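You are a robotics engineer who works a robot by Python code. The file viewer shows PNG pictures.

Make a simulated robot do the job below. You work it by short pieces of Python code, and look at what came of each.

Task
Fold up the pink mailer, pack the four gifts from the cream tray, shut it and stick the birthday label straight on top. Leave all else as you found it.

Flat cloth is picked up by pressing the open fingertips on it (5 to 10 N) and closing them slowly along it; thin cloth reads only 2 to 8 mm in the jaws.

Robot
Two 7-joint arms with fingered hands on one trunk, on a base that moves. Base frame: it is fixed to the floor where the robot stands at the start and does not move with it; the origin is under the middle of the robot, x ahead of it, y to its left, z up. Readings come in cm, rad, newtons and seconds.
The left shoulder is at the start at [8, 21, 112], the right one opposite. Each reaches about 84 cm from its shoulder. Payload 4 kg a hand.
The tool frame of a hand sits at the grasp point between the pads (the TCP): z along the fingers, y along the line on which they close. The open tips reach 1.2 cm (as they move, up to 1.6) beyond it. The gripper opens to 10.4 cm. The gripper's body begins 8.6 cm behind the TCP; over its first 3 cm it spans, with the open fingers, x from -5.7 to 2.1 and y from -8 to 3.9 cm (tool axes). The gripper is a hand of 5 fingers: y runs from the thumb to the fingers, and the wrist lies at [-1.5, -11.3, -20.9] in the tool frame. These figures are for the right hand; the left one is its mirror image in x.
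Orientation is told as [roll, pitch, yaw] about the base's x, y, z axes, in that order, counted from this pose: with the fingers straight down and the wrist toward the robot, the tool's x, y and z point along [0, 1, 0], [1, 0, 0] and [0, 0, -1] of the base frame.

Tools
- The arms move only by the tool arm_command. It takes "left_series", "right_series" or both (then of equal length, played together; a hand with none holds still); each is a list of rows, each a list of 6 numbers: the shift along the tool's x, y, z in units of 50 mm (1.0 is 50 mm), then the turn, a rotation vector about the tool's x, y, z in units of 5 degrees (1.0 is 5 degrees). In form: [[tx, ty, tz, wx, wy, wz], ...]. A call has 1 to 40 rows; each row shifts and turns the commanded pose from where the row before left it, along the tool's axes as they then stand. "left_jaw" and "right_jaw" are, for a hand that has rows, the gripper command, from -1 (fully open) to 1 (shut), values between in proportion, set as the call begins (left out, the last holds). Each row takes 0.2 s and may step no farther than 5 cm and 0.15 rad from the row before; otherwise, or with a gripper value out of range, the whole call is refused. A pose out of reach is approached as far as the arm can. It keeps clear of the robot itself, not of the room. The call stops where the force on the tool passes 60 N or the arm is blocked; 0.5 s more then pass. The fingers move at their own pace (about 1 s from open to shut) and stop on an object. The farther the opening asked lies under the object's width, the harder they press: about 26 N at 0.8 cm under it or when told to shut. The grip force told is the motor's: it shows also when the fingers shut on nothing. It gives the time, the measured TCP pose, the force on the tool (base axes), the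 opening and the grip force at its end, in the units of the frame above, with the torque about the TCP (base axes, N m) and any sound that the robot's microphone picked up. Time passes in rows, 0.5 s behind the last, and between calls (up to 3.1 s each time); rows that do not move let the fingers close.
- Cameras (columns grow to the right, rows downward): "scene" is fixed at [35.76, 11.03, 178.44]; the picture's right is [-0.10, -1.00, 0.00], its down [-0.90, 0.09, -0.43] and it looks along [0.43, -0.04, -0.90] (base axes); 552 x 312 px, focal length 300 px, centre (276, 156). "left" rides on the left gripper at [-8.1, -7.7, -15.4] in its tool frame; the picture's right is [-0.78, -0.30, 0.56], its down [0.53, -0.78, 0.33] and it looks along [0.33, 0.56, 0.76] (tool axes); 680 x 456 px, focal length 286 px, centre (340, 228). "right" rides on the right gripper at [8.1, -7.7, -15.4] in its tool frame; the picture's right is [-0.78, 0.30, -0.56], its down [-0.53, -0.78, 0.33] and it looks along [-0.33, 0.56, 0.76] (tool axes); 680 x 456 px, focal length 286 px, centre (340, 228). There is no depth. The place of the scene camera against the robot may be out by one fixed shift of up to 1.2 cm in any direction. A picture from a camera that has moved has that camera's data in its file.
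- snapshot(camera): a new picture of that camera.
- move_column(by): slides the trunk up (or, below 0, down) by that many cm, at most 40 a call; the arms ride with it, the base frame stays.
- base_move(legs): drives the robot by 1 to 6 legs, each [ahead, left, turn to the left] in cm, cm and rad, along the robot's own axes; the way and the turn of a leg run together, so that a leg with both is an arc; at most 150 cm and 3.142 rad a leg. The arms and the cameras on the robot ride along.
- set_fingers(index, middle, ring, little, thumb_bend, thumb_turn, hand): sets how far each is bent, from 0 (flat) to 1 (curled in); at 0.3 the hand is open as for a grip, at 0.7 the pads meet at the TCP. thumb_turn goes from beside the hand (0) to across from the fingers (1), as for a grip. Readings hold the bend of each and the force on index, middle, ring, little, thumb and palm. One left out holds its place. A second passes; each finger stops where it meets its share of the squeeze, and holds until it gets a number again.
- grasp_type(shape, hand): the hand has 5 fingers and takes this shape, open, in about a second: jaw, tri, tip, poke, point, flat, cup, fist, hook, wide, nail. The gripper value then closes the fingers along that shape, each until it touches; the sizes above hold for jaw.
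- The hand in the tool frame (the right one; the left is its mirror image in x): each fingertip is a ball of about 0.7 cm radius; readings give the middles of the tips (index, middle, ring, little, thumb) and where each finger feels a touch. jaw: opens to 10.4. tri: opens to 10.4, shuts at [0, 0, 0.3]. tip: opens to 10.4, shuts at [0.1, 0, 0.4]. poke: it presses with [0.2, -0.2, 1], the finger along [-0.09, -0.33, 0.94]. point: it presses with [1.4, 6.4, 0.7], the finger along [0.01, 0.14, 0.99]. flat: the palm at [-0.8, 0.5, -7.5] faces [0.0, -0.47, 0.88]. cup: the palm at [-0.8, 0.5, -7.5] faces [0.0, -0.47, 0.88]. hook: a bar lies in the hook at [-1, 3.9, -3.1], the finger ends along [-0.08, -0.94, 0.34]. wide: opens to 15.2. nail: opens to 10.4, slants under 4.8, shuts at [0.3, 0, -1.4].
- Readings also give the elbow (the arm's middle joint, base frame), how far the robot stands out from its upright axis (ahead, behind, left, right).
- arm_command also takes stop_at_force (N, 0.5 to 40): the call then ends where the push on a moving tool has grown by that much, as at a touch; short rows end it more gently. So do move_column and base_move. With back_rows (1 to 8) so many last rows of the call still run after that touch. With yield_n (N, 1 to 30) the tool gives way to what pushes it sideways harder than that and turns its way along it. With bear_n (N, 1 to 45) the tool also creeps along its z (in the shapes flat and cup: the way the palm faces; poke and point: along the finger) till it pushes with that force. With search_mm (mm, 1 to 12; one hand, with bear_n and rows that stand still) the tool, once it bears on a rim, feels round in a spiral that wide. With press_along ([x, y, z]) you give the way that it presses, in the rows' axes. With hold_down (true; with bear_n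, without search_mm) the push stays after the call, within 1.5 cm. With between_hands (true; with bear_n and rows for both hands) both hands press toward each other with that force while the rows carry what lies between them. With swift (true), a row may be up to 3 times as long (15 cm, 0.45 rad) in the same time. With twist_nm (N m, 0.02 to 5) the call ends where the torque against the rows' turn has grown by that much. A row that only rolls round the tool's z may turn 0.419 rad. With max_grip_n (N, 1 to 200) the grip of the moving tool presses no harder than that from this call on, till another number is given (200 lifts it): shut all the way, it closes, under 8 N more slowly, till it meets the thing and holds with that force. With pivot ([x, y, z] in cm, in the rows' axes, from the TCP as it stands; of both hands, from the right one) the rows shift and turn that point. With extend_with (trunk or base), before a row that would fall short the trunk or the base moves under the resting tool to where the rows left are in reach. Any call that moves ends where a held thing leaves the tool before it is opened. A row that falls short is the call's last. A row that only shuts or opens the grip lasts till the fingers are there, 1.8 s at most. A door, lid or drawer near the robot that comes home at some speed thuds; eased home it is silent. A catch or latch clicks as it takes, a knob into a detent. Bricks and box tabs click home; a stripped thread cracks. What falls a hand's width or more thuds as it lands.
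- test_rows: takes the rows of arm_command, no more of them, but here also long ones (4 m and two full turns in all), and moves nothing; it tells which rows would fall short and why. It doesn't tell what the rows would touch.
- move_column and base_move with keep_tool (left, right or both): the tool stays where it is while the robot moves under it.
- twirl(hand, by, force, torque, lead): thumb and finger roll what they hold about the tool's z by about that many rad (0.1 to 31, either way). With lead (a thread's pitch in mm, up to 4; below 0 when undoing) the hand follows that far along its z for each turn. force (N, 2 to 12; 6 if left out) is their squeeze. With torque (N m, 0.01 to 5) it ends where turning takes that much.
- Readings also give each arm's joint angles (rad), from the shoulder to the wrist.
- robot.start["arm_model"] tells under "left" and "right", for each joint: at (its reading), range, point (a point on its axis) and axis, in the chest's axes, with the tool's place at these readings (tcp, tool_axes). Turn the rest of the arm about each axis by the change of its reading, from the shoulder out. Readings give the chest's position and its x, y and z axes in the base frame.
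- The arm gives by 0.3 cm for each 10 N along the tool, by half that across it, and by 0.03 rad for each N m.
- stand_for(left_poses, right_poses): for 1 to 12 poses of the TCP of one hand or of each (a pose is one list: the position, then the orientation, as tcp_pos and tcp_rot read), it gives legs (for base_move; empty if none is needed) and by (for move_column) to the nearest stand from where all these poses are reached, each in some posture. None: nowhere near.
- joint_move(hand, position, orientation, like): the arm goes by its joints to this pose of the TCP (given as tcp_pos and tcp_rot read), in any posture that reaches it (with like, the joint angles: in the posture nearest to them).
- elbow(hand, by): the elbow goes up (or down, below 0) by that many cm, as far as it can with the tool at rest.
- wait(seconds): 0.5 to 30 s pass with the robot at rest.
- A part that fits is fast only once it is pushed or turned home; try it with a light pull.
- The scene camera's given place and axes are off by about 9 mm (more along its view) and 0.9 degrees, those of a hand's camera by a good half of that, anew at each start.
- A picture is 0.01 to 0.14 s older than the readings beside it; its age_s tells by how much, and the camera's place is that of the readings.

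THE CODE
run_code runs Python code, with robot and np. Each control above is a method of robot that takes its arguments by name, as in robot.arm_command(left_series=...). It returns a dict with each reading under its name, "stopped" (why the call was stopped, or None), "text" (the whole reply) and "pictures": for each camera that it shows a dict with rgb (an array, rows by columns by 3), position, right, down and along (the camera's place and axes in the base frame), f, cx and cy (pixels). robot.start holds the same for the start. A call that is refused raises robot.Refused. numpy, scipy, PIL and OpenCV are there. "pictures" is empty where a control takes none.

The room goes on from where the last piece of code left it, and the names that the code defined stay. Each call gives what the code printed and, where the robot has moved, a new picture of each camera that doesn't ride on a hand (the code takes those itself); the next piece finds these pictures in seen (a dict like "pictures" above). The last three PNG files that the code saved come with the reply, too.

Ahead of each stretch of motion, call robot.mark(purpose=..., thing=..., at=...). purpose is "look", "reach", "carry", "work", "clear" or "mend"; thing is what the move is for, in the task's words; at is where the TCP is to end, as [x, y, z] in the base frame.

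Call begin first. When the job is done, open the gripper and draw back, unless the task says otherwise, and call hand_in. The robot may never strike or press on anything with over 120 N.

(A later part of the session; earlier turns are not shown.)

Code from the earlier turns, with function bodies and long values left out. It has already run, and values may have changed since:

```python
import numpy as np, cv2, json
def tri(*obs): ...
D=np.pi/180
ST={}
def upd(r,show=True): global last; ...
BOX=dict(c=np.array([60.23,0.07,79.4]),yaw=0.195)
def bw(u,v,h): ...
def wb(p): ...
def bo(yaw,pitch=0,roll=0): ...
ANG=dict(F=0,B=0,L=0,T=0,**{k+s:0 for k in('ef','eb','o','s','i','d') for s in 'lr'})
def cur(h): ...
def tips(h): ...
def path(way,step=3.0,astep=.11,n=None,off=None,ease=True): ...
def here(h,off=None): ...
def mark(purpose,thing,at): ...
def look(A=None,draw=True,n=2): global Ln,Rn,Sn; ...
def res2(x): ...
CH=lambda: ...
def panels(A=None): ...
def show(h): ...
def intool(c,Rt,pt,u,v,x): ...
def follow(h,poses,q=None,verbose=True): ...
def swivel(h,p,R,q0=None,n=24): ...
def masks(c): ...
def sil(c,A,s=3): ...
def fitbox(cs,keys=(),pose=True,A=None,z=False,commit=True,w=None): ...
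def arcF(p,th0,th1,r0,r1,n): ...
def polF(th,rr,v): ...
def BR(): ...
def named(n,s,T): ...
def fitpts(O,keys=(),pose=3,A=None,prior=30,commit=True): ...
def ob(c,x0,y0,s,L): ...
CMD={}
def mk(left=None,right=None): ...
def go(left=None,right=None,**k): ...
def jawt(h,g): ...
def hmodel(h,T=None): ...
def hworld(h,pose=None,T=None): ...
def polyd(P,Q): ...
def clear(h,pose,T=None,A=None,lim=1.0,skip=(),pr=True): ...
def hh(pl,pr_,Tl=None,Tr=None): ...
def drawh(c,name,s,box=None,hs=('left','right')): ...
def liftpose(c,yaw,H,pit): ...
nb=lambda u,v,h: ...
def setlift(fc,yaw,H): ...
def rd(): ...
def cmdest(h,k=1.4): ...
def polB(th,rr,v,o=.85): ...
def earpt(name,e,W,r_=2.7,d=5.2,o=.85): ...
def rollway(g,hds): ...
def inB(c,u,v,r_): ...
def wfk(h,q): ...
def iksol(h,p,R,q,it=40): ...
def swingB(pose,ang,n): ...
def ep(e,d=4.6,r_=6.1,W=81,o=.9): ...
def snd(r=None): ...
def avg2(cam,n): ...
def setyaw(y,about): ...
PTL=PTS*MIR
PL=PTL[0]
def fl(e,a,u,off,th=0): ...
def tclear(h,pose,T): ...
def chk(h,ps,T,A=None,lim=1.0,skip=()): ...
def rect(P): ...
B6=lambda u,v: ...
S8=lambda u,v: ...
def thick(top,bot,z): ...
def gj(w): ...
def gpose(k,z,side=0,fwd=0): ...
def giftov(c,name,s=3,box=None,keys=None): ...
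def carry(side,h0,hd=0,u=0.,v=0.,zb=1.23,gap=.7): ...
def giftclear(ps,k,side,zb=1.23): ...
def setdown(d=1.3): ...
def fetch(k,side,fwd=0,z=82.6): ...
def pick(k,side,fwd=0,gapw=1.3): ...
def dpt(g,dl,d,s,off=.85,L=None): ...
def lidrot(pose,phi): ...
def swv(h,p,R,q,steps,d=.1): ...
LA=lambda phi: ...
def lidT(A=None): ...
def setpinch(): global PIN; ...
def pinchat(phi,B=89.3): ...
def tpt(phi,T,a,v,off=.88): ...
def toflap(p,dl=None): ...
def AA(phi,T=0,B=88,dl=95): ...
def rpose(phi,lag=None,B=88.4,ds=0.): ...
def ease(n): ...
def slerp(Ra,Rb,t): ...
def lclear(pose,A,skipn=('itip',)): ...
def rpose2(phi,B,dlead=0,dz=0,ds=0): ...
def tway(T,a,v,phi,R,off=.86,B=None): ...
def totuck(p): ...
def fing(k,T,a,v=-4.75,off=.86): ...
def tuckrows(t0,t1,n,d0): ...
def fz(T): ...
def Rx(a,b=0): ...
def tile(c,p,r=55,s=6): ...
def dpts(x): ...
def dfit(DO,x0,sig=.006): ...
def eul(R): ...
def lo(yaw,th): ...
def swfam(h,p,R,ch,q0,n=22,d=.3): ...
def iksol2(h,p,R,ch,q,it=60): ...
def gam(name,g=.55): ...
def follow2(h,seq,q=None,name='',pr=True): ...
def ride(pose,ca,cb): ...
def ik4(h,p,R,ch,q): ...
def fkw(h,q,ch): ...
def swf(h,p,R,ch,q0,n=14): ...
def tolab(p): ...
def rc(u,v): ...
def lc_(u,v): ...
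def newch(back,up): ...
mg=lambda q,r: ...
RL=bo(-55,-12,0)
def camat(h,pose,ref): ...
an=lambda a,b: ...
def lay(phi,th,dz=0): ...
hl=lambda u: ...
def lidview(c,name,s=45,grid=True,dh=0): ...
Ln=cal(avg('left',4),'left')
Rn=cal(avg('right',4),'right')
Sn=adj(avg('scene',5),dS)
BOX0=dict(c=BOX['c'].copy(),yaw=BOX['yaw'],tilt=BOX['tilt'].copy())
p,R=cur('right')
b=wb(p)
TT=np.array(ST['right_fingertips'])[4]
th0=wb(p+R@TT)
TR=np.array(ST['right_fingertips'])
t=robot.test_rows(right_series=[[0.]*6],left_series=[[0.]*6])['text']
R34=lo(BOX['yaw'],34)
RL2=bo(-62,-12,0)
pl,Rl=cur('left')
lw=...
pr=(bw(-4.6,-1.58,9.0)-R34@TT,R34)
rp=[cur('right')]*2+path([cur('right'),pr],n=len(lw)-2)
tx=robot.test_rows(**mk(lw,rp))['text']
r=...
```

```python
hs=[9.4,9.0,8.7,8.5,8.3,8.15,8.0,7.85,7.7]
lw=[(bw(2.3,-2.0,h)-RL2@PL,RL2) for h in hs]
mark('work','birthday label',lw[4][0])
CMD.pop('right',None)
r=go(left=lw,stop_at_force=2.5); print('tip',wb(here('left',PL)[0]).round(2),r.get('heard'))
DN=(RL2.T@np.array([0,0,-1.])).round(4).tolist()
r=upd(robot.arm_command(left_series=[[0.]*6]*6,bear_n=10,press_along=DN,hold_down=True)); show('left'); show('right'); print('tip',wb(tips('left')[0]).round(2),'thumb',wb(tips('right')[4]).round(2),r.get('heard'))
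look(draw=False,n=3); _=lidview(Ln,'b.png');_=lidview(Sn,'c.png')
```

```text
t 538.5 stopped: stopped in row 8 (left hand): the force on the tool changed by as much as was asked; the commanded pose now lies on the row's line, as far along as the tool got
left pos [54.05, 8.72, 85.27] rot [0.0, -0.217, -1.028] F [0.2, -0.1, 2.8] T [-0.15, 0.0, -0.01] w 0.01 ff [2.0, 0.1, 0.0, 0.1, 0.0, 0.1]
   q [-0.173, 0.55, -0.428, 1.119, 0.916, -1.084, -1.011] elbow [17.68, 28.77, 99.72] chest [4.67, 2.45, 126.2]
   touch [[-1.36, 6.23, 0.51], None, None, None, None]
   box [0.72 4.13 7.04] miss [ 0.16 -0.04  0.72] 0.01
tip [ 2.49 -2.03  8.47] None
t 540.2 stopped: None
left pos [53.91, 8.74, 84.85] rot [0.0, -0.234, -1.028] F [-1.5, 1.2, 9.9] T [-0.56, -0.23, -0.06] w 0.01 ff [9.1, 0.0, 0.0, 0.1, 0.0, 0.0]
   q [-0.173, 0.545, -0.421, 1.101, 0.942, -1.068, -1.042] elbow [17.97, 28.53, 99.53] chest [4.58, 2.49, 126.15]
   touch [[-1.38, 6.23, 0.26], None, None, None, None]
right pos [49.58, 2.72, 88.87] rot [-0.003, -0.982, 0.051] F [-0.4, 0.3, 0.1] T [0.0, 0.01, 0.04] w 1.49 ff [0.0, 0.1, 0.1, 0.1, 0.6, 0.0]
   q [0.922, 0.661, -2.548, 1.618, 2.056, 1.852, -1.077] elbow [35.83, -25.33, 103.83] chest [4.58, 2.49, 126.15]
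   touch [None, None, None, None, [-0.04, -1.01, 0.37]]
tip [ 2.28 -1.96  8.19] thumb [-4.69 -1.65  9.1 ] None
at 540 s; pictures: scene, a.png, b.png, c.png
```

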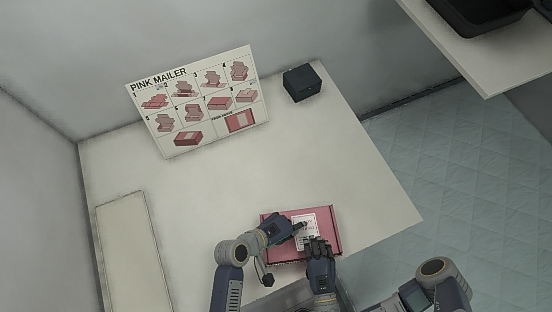

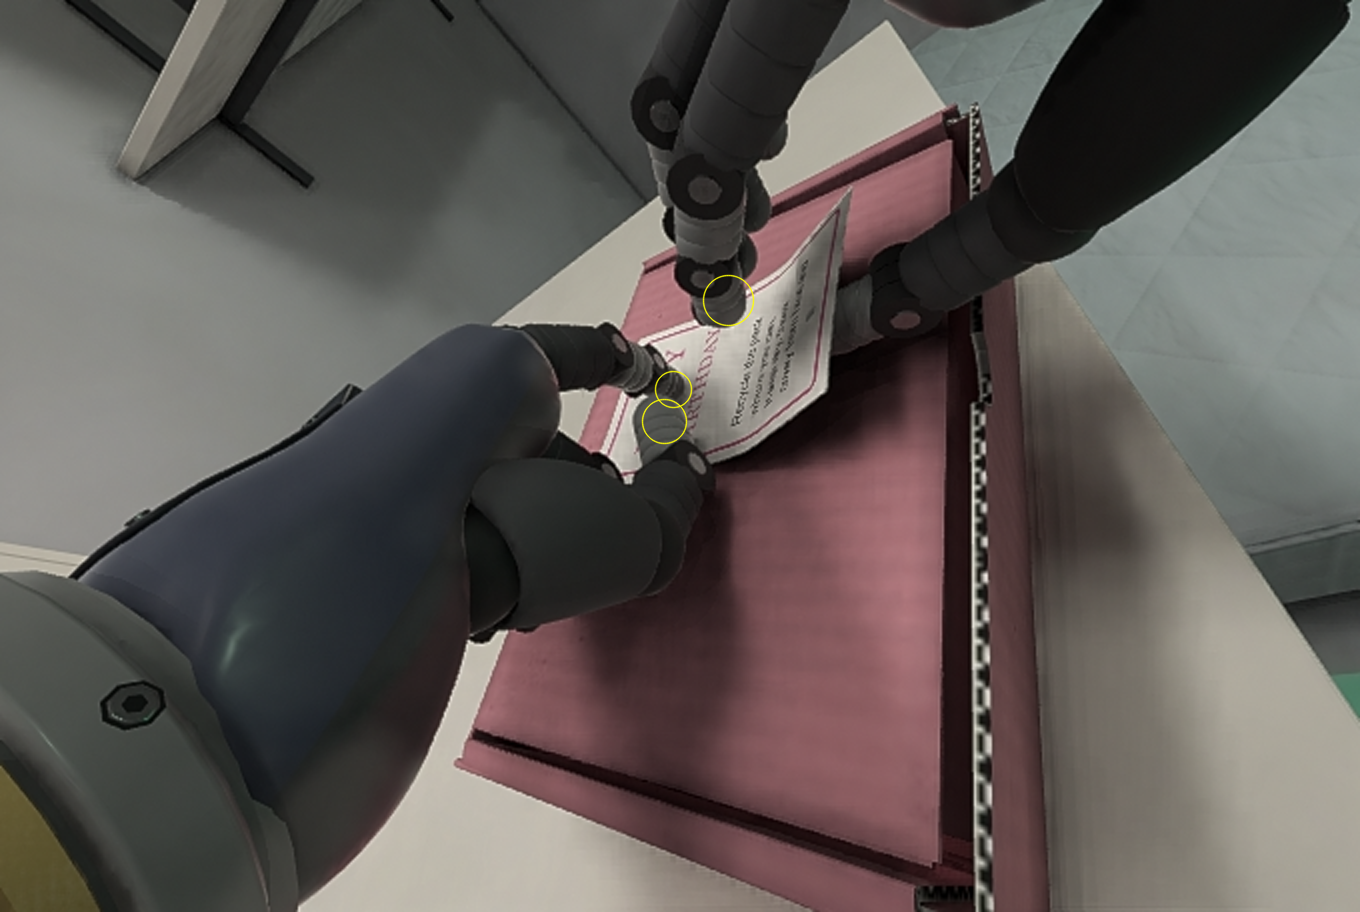

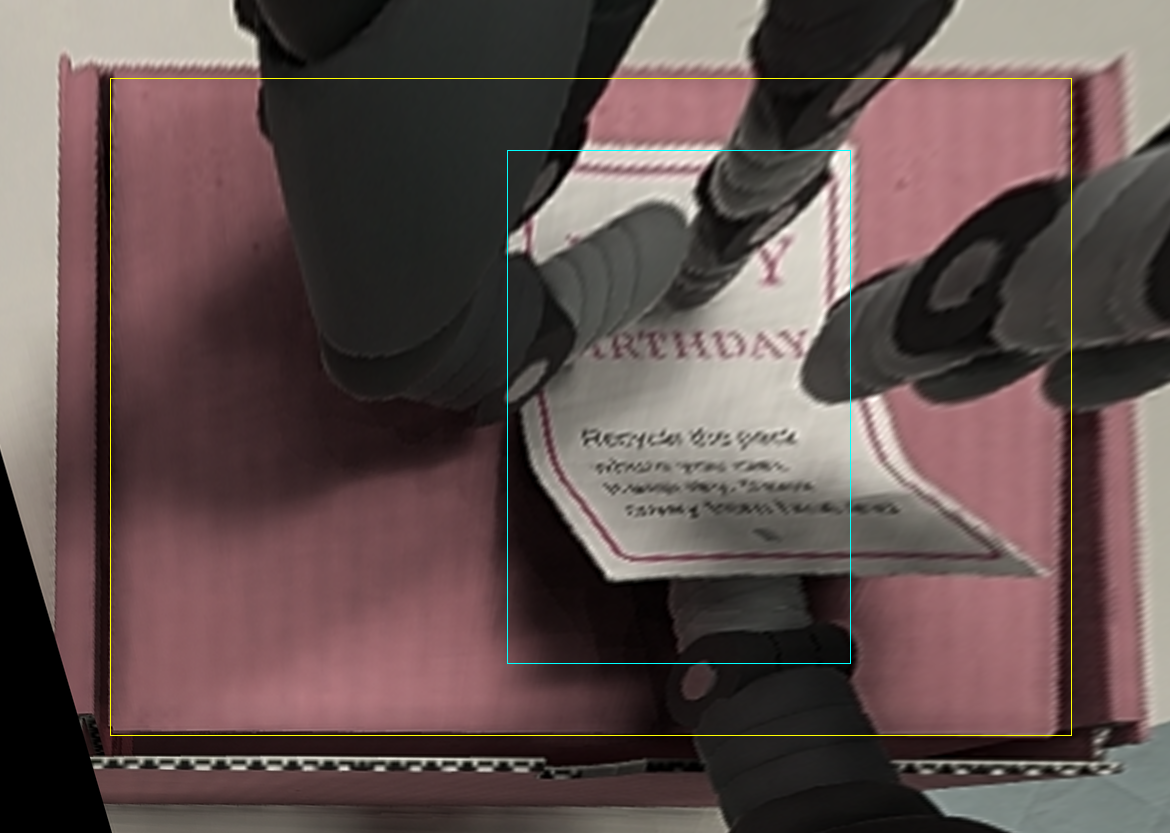

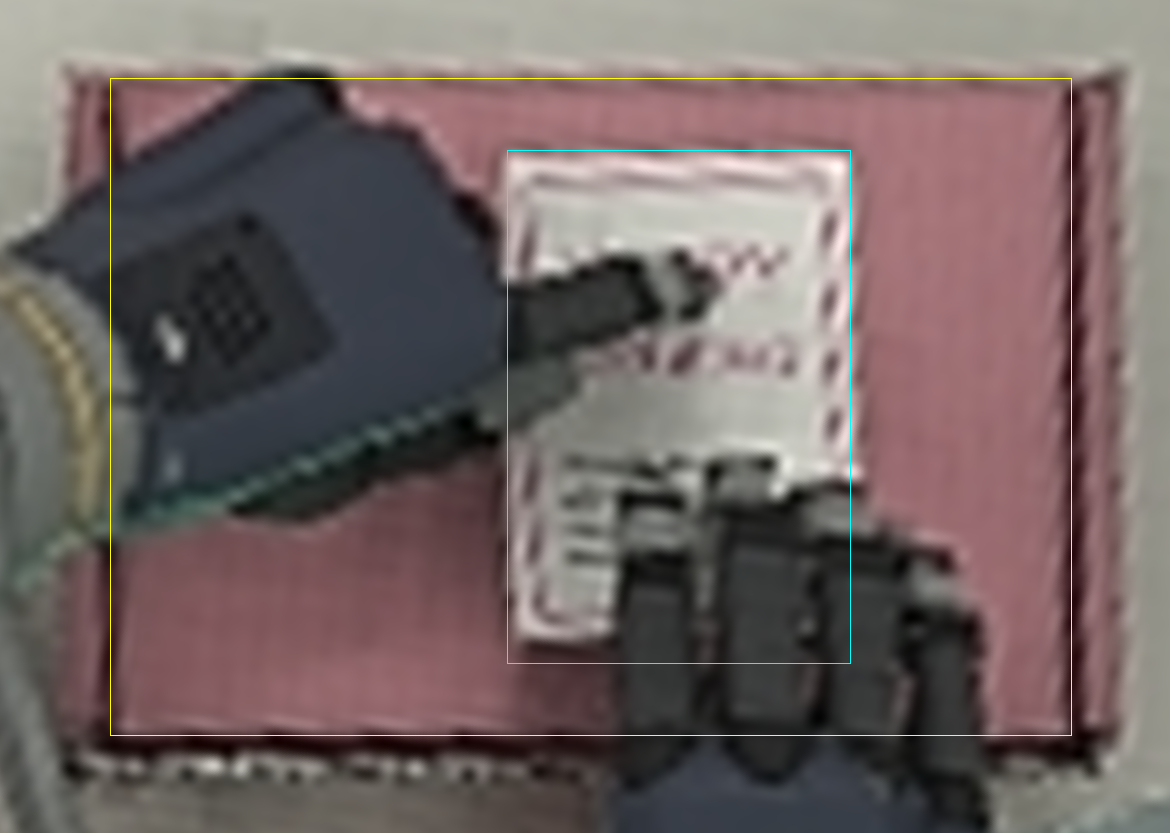

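```python
CMD.clear(); TR=np.array(ST['right_fingertips']); TT=TR[4]
p,R=cur('right'); t0=wb(p+R@TT)
Rq=lambda th:lo(BOX['yaw'],th)
rp=path([here('right',TT),(bw(t0[0]-.8,t0[1],9.05),Rq(42)),(bw(t0[0]-1.9,t0[1],9.1),Rq(50)),(bw(t0[0]-3.2,t0[1],9.3),Rq(55))],off=TT,step=.25,astep=.04,ease=False)
print(len(rp),min(hh(cur('left'),x,PTL,TR)[0] for x in rp)); chk('right',rp,TR,ANG,lim=1.2)
tx=robot.test_rows(**mk(None,rp))['text']; print(tx.split('\n')[0])
if tx.startswith('every'):
    mark('clear','birthday label',rp[-1][0])
    r=go(right=rp,stop_at_force=3.5); show('left'); print(r.get('heard'))
    print('thumb',wb(tips('right')[4]).round(2),'left tip',wb(tips('left')[0]).round(2))
    look(draw=False,n=3); _=lidview(Sn,'c.png')
```

```text
14 2.8
right clear {'F': (0.9, 'thumb', 0), 'L': (0.7, 'thumb', 0), 'T': (0.8, 'thumb', 0)}
every row is in reach
t 541.3 stopped: stopped in row 3 (right hand): the force on the tool changed by as much as was asked; the commanded pose now lies on the row's line, as far along as the tool got
right pos [49.57, 2.7, 88.82] rot [-0.004, -0.946, 0.054] F [1.5, 0.8, -0.6] T [0.0, -0.02, 0.0] w 1.72 ff [0.0, 0.0, 0.0, 0.1, 0.4, 0.0]
   q [0.958, 0.66, -2.548, 1.648, 2.061, 1.819, -1.101] elbow [35.19, -26.17, 103.7] chest [4.61, 2.49, 126.15]
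   touch [None, None, None, None, [-0.02, -0.92, -0.09]]
   box [-4.05 -1.67 10.59] miss [2.67 0.11 0.09] 0.335
left pos [54.17, 8.74, 84.98] rot [-0.001, -0.236, -1.029] F [-1.7, 1.4, 9.0] T [-0.64, -0.2, -0.07] w 0.01 ff [10.1, 0.0, 0.0, 0.1, 0.0, 0.0]
   q [-0.173, 0.545, -0.419, 1.101, 0.944, -1.068, -1.042] elbow [17.97, 28.53, 99.53] chest [4.61, 2.49, 126.15]
   touch [[-1.43, 6.28, 0.36], None, None, None, None]
None
thumb [-4.76 -1.67  9.07] left tip [ 2.54 -1.83  8.25]
at 541 s; pictures: scene, a.png, b.png, c.png
```

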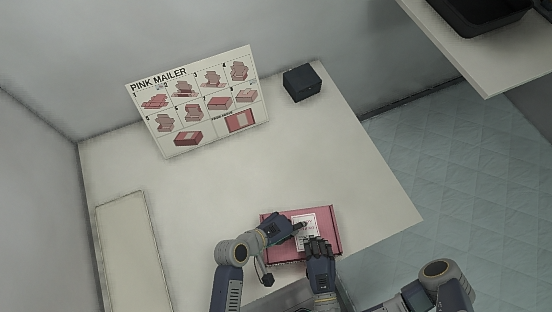

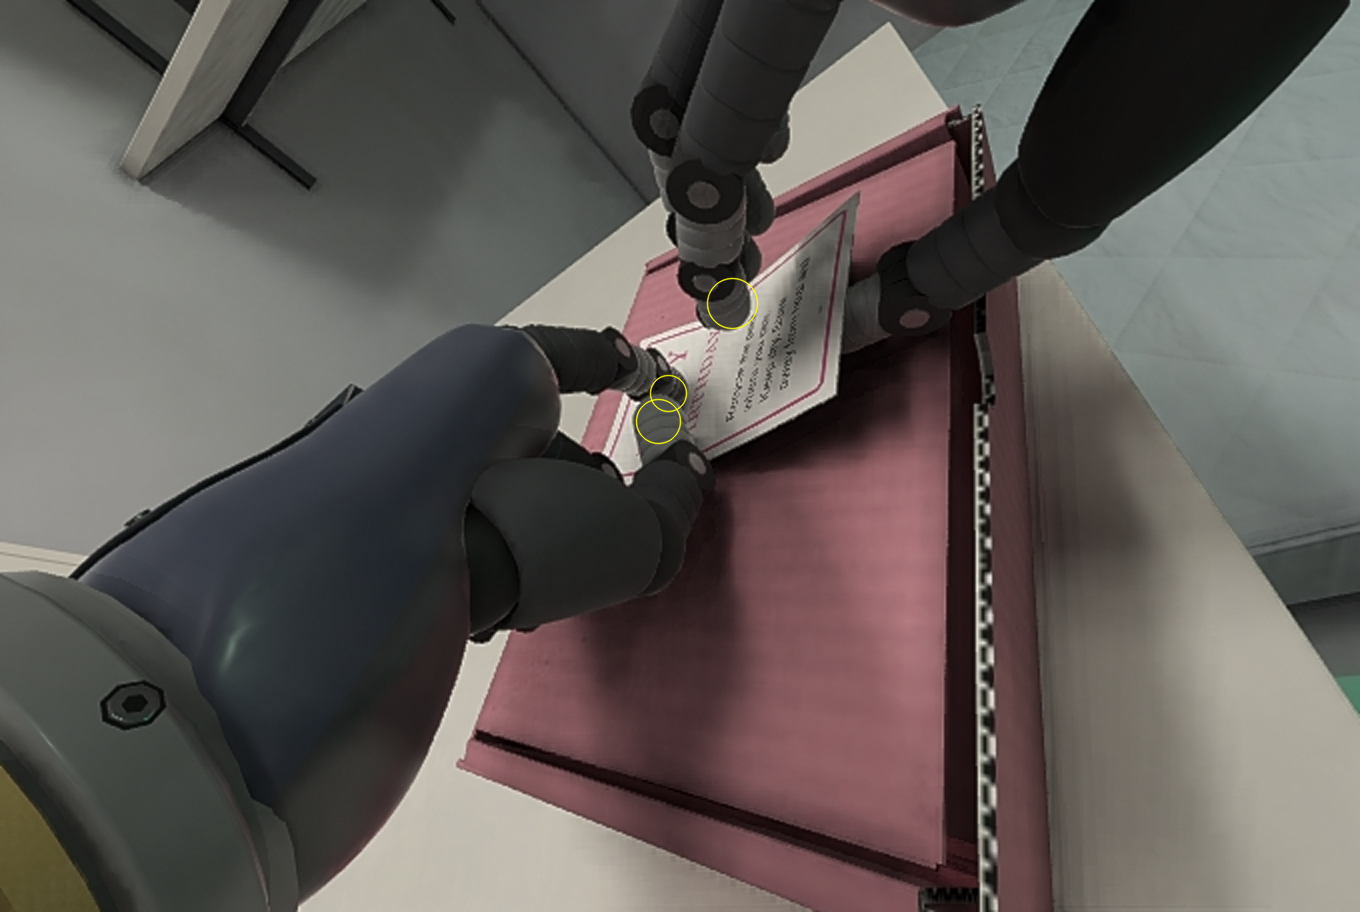

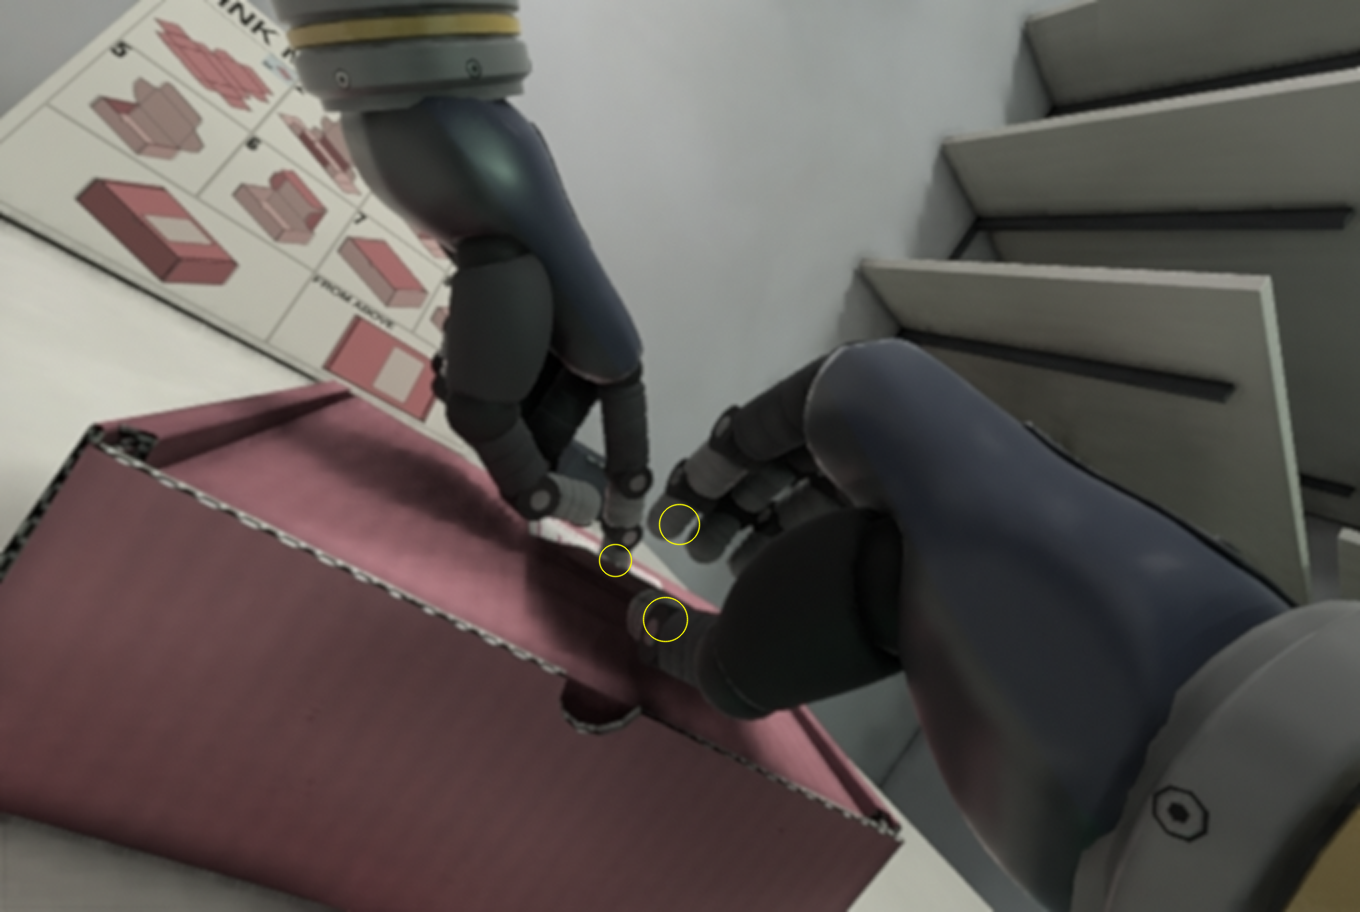

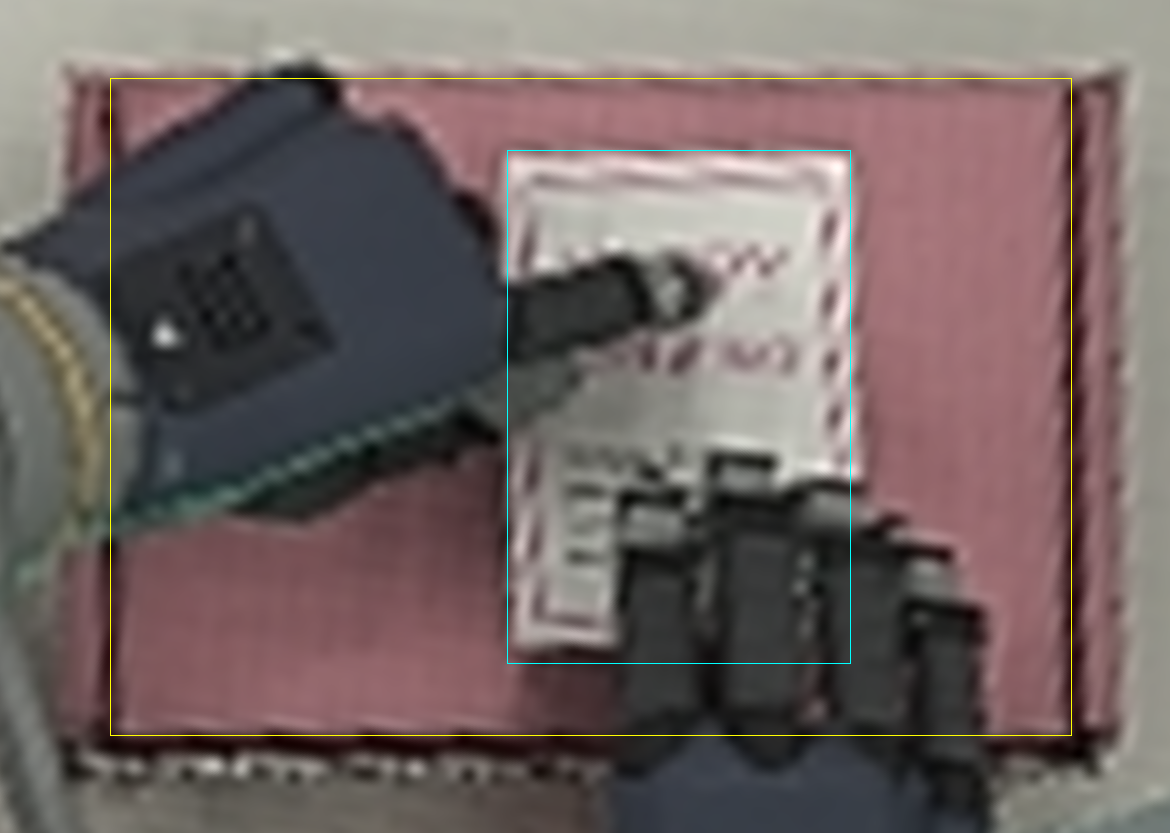

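```python
CMD.clear(); TR=np.array(ST['right_fingertips']); TT=np.array([-.05,-1.75,.3])
p,R=cur('right'); t0=wb(p+R@TT); print(t0.round(2))
rp=path([here('right',TT),(bw(t0[0]-.3,t0[1],8.85),Rq(51)),(bw(t0[0]-.65,t0[1],8.7),Rq(66))],off=TT,step=.25,astep=.045,ease=False)
print(len(rp),min(hh(cur('left'),x,PTL,TR) for x in rp)); chk('right',rp,TR,ANG,lim=1.2)
tx=robot.test_rows(**mk(None,rp))['text']; print(tx.split('\n')[0])
if tx.startswith('every') and min(hh(cur('left'),x,PTL,TR)[0] for x in rp)>1.0:
    mark('clear','birthday label',rp[-1][0])
    r=go(right=rp,stop_at_force=4); show('left'); print(r.get('heard'))
    print('thumb',wb(tips('right')[4]).round(2),'left tip',wb(tips('left')[0]).round(2))
    look(draw=False,n=3); _=lidview(Sn,'c.png')
```

```text
[-4.83 -1.73  9.  ]
12 (np.float64(2.0), 'if', 'if')
right clear {'F': (1.0, 'thumb', 0), 'L': (0.5, 'ttip', 9), 'T': (0.9, 'thumb', 0)}
every row is in reach
t 544.9 stopped: None
right pos [49.66, 2.77, 87.84] rot [0.01, -0.422, 0.041] F [0.7, -0.5, 0.3] T [0.02, 0.0, -0.01] w 1.37 ff [0.1, 0.1, 0.0, 0.0, 0.1, 0.1]
   q [1.087, 0.756, -2.32, 1.958, 2.608, 1.538, -1.398] elbow [34.64, -29.33, 105.36] chest [4.58, 2.44, 126.15]
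   box [-3.95 -1.61  9.61] miss [ 0.04  0.07 -0.08] 0.01
left pos [54.14, 8.64, 85.03] rot [0.001, -0.238, -1.029] F [-0.7, 0.4, 10.0] T [-0.56, -0.21, -0.05] w 0.01 ff [9.9, 0.0, 0.0, 0.0, 0.0, 0.0]
   q [-0.173, 0.545, -0.419, 1.101, 0.946, -1.066, -1.044] elbow [17.97, 28.53, 99.53] chest [4.58, 2.44, 126.15]
   touch [[-1.44, 6.11, 0.48], None, None, None, None]
None
thumb [-5.3  -1.57  8.75] left tip [ 2.41 -1.99  8.27]
at 545 s; pictures: scene, a.png, b.png, c.png
```

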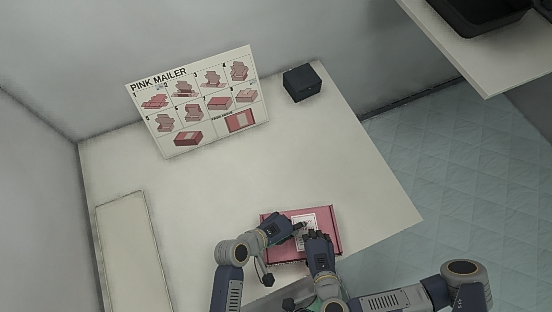

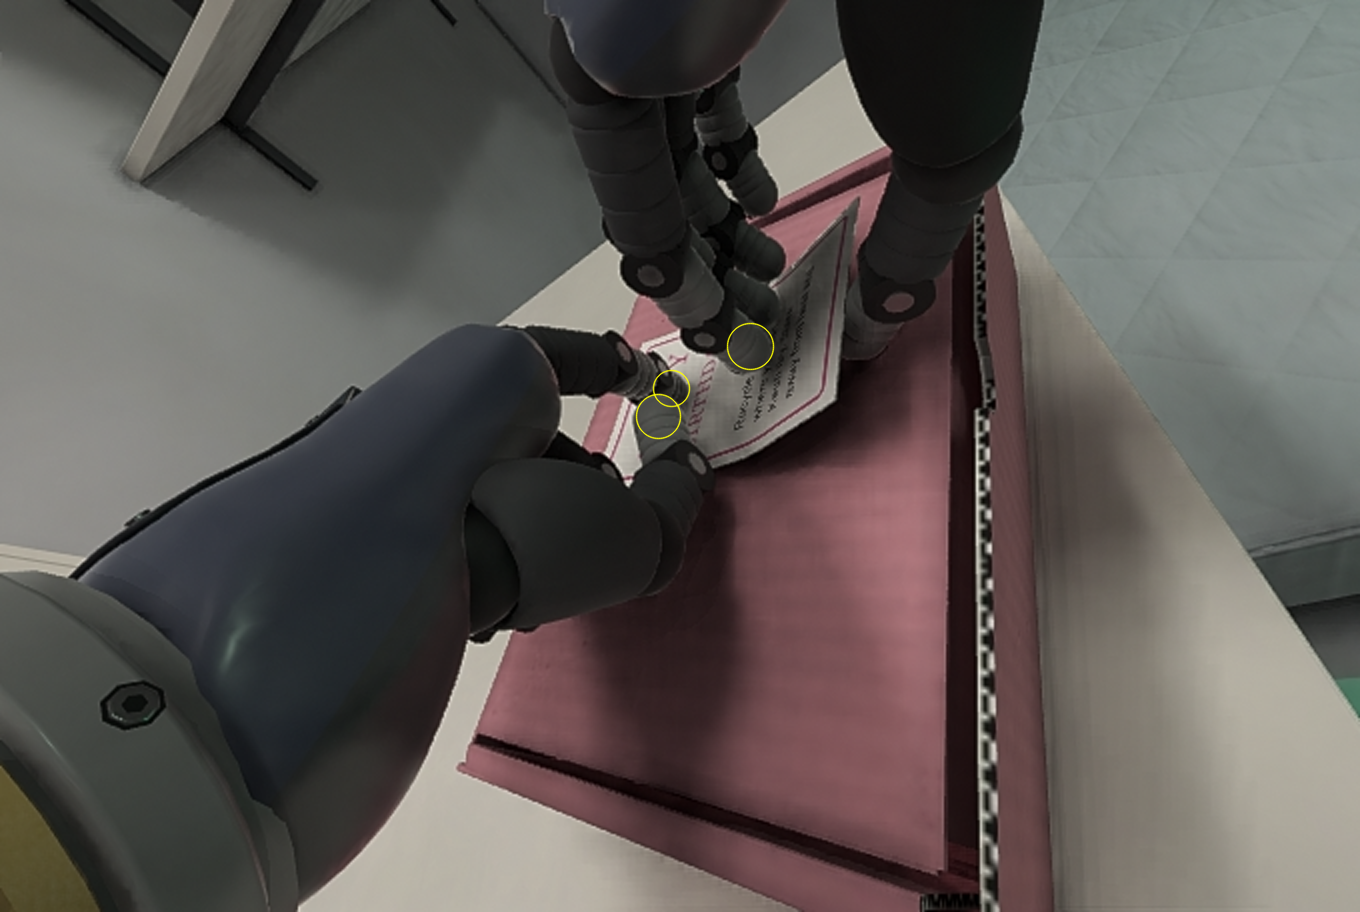

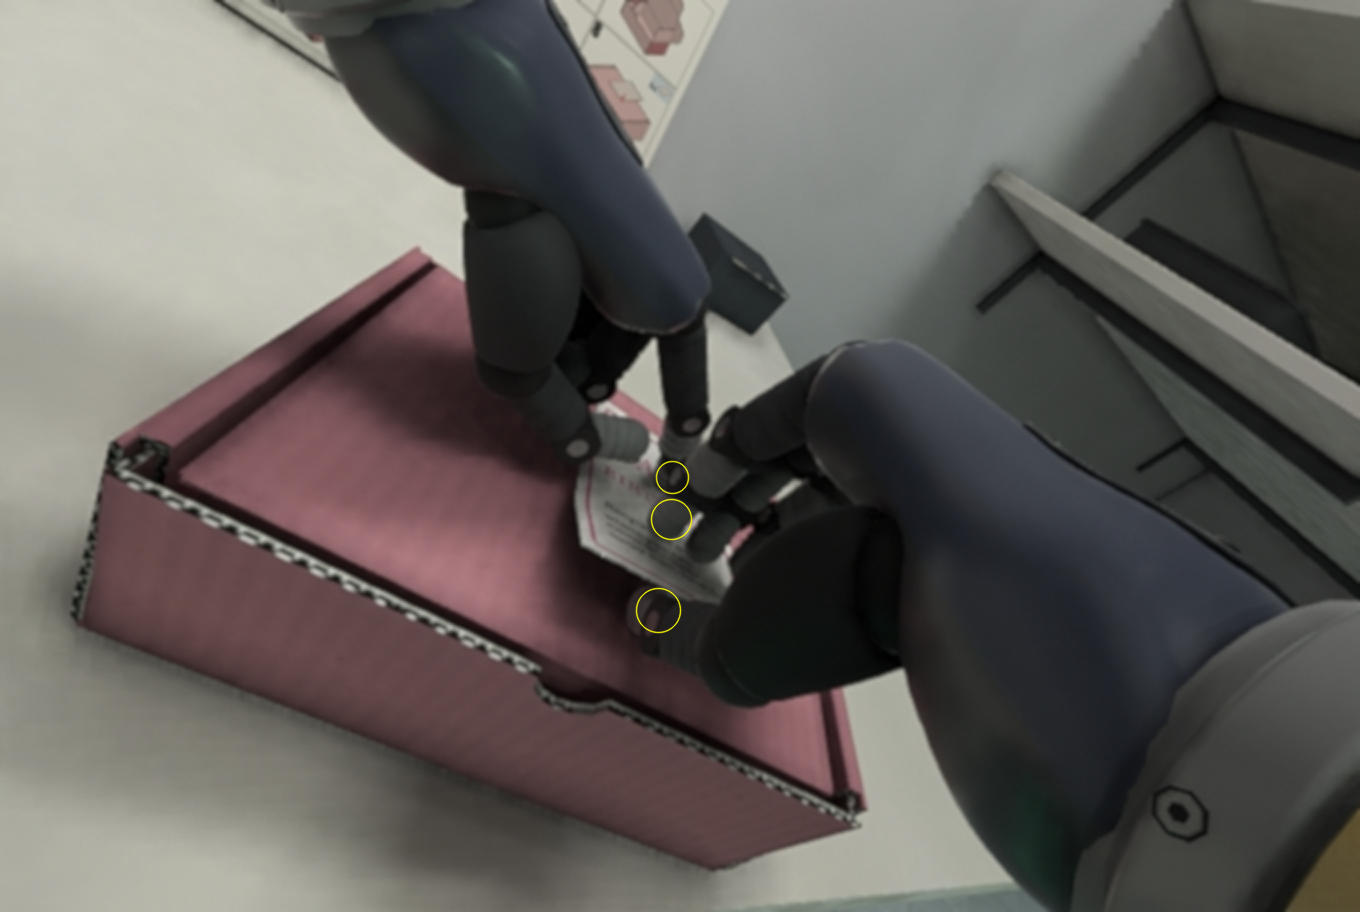

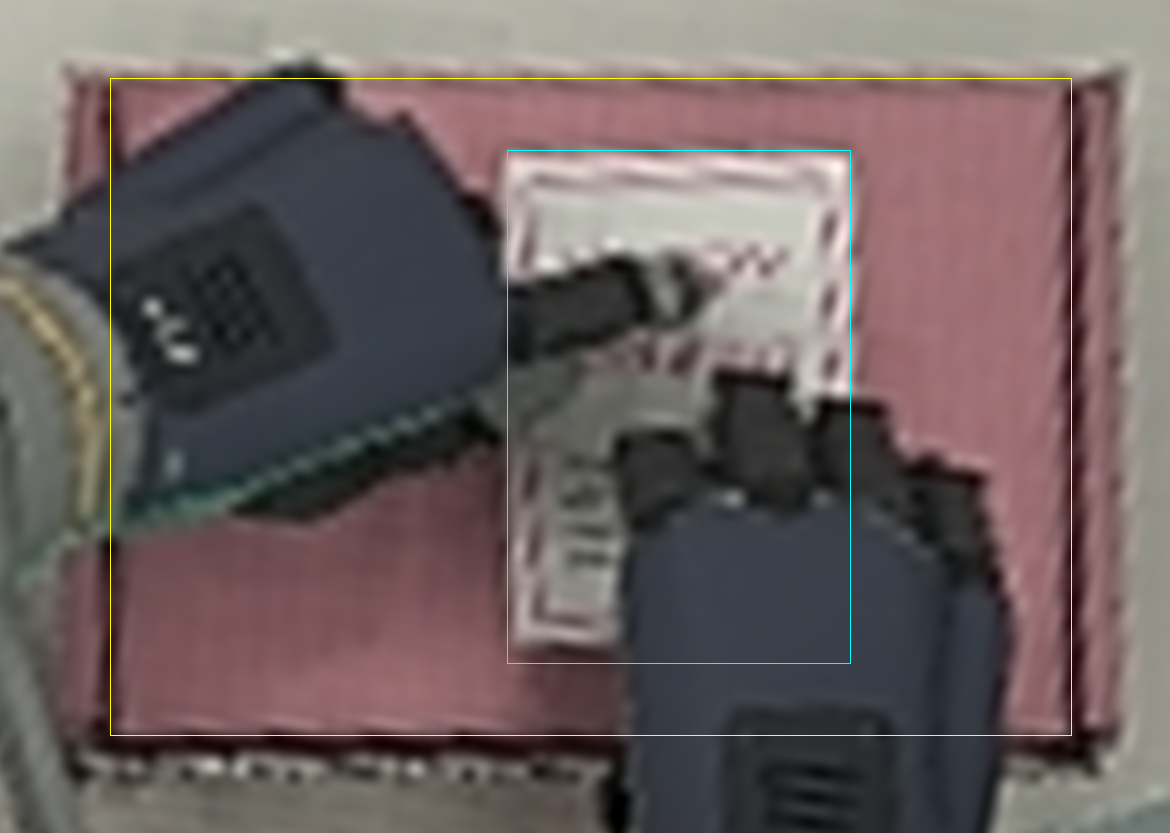

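```python
CMD.clear(); TR=np.array(ST['right_fingertips']); TT=np.array([-.05,-1.7,.3])
p,R=cur('right'); t0=wb(p+R@TT); print(t0.round(2))
# wall top from the rectified scene picture
im=lidview(Sn,'c.png',dh=.2).astype(float).mean(2); row=im[int((9+1)*45):int((9+5)*45)].mean(0); print([(round(13-i/45,2),int(row[i])) for i in range(1050,1150,6)])
VC=-2.05
def wipe_pts():
    P=[(2.4,VC),(-4.9,VC),(-4.9,VC-2.9),(4.7,VC-2.9),(4.7,VC+2.9),(-4.9,VC+2.9)]
    return P
for yaw,th,uh in[(0,66,-3),(15,70,-2),(30,72,-1),(45,75,-1),(30,60,-1),(15,55,-1)]:
    Rh=lo(BOX['yaw']+yaw*D,th)
    rp=path([here('right',TT),(bw(-7.0,t0[1],9.0),R),(bw(-7.6,-3.2,11),slerp(R,Rh,.15)),(bw(-4.5,-9.5,11.6),slerp(R,Rh,.8)),(bw(uh,-11.45,9.7),Rh)],off=TT,step=1.2,astep=.08)
    tx=robot.test_rows(**mk(None,rp+[(bw(uh,-11.45,8.5)-Rh@TT,Rh)]))['text'].split('\n')[0][:140]
    ph=(bw(uh,-11.45,8.6)-Rh@TT,Rh)
    print(yaw,th,len(rp),tx,min(hh((bw(u,v,8.3)-RL2@PL,RL2),ph,PTL,TR) for u,v in wipe_pts()),min(hh(cur('left'),x,PTL,TR) for x in rp))
seq=[(bw(u,v,8.3)-RL2@PL,RL2,CH()) for u,v in wipe_pts()]; follow2('left',seq)
```

```text
[-5.38 -1.64  8.64]
[(-10.33, 122), (-10.47, 108), (-10.6, 75), (-10.73, 40), (-10.87, 35), (-11.0, 67), (-11.13, 106), (-11.27, 125), (-11.4, 121), (-11.53, 109), (-11.67, 103), (-11.8, 112), (-11.93, 132), (-12.07, 146), (-12.2, 148), (-12.33, 144), (-12.47, 142)]
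0 66 16 every row is in reach (np.float64(4.8), 'if', 'thumb') (np.float64(2.4), 'ttip', 'if')
15 70 17 every row is in reach (np.float64(4.9), 'if', 'if') (np.float64(2.4), 'ttip', 'if')
30 72 17 every row is in reach (np.float64(3.9), 'if', 'if') (np.float64(2.4), 'ttip', 'if')
45 75 18 every row is in reach (np.float64(3.4), 'if', 'if') (np.float64(2.4), 'ttip', 'if')
30 60 17 every row is in reach (np.float64(4.5), 'if', 'if') (np.float64(2.4), 'ttip', 'if')
15 55 17 right hand would fall short: row 9, 10, 11, 12 (row 9: joint 3 at its end (1 is at the shoulder); short by 1.2 cm and 0.035 rad; another pos (np.float64(5.0), 'if', 'itip') (np.float64(2.4), 'ttip', 'if')
 left margin 0.80 j6 @5/6 err 0.0 box 12.3 table 18.5 q [ 0.03  0.31 -0.51  1.44  0.86 -1.21 -1.01] el [11. 29. 97.] wrist rel [ 41.   8. -23.]
at 545 s; pictures: scene, c.png
```

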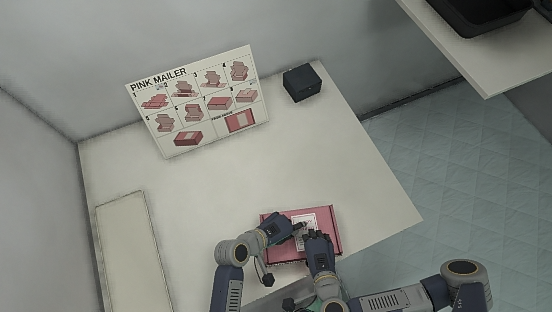

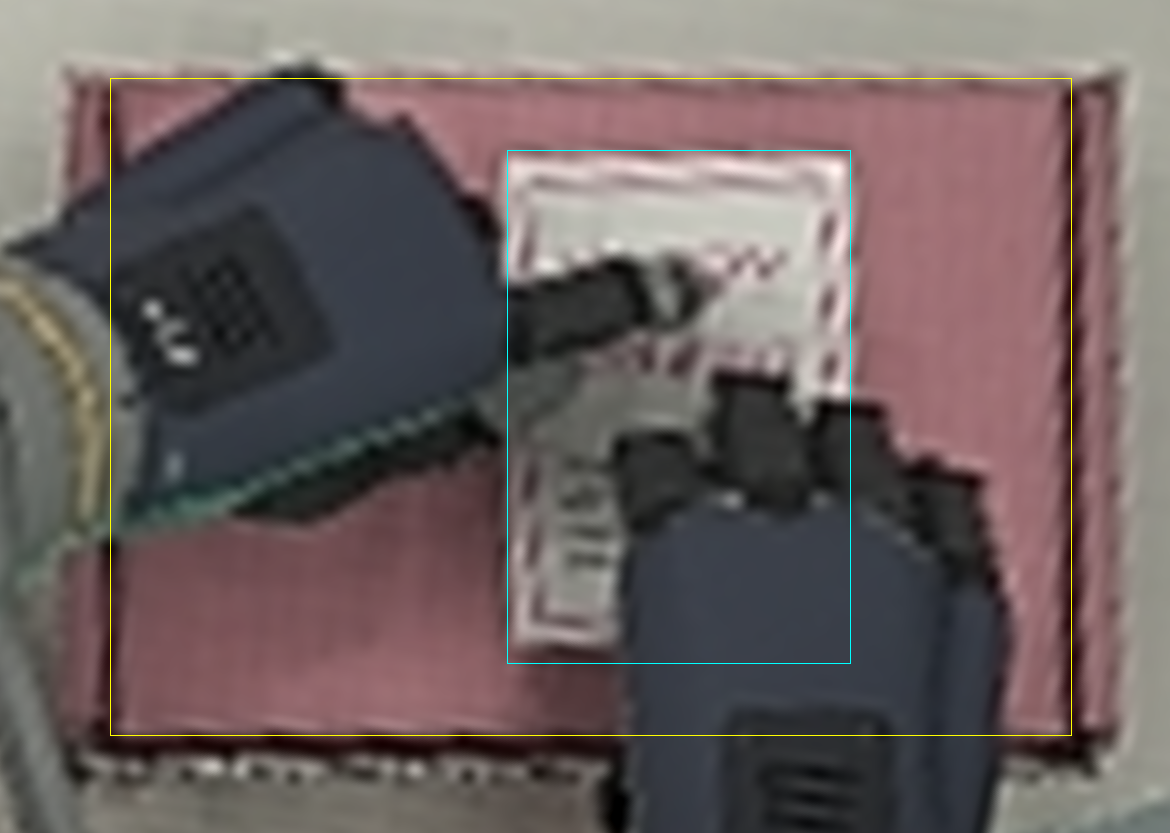

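```python
CMD.clear(); p,R=cur('right'); Rh=lo(BOX['yaw']+10*D,70)
r1=path([here('right',TT),(bw(-7.1,t0[1],9.05),R)],off=TT,step=.45,ease=False)
r2=path([(bw(-7.1,t0[1],9.05),R),(bw(-7.7,-3.2,11),slerp(R,Rh,.15)),(bw(-5,-9.3,11.6),slerp(R,Rh,.8)),(bw(-2,-11.4,9.9),Rh)],off=TT,step=1.6,astep=.08)
chk('right',r1+r2,TR,ANG,lim=1.0)
tx=robot.test_rows(**mk(None,r1+r2))['text'].split('\n')[0]; print(tx)
if tx.startswith('every'):
    mark('clear','birthday label',r1[-1][0])
    r=go(right=r1,stop_at_force=3)
    if not r['stopped'] and ST['right_finger forces'][4]<.3:
        CMD['right']=r1[-1]; mark('reach','pink mailer',r2[-1][0]); r=go(right=r2); CMD['right']=r2[-1]
    show('left'); print('thumb',wb(tips('right')[4]).round(2),'left tip',wb(tips('left')[0]).round(2))
    look(draw=False,n=3); _=lidview(Sn,'c.png')
```

```text
right clear {'L': (0.6, 'ttip', 0)}
every row is in reach
t 546.4 stopped: None
right pos [47.94, 2.72, 88.37] rot [0.01, -0.422, 0.041] F [0.1, 0.1, -0.1] T [0.0, -0.01, -0.02] w 1.37 ff [0.0, 0.0, 0.0, 0.0, 0.1, 0.0]
   q [1.094, 0.744, -2.368, 1.998, 2.58, 1.595, -1.391] elbow [34.73, -29.53, 105.13] chest [4.58, 2.45, 126.15]
   box [-5.67 -1.57 10.14] miss [-0.    0.03  0.12] 0.0
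t 549.6 stopped: None
right pos [53.4, -6.33, 89.3] rot [-0.001, -0.352, 0.222] F [0.6, -0.3, -0.6] T [-0.03, -0.01, 0.01] w 1.37 ff [0.0, 0.1, 0.0, 0.1, 0.0, 0.1]
   q [1.351, 1.237, -2.429, 2.068, 2.759, 1.049, -1.292] elbow [34.39, -38.6, 117.71] chest [4.35, 2.38, 126.19]
   box [ -0.65 -10.87  11.07] miss [-0.12  0.21  0.31] 0.003
left pos [54.07, 8.62, 84.95] rot [-0.001, -0.238, -1.026] F [-0.7, 0.5, 9.3] T [-0.58, -0.19, -0.06] w 0.0 ff [10.0, 0.1, 0.0, 0.0, 0.0, 0.0]
   q [-0.173, 0.545, -0.419, 1.101, 0.944, -1.066, -1.042] elbow [17.97, 28.53, 99.53] chest [4.35, 2.38, 126.19]
   touch [[-1.44, 6.18, 0.45], None, None, None, None]
thumb [ -2.04 -11.1   10.31] left tip [ 2.36 -2.03  8.18]
at 550 s; pictures: scene, a.png, b.png, c.png
```

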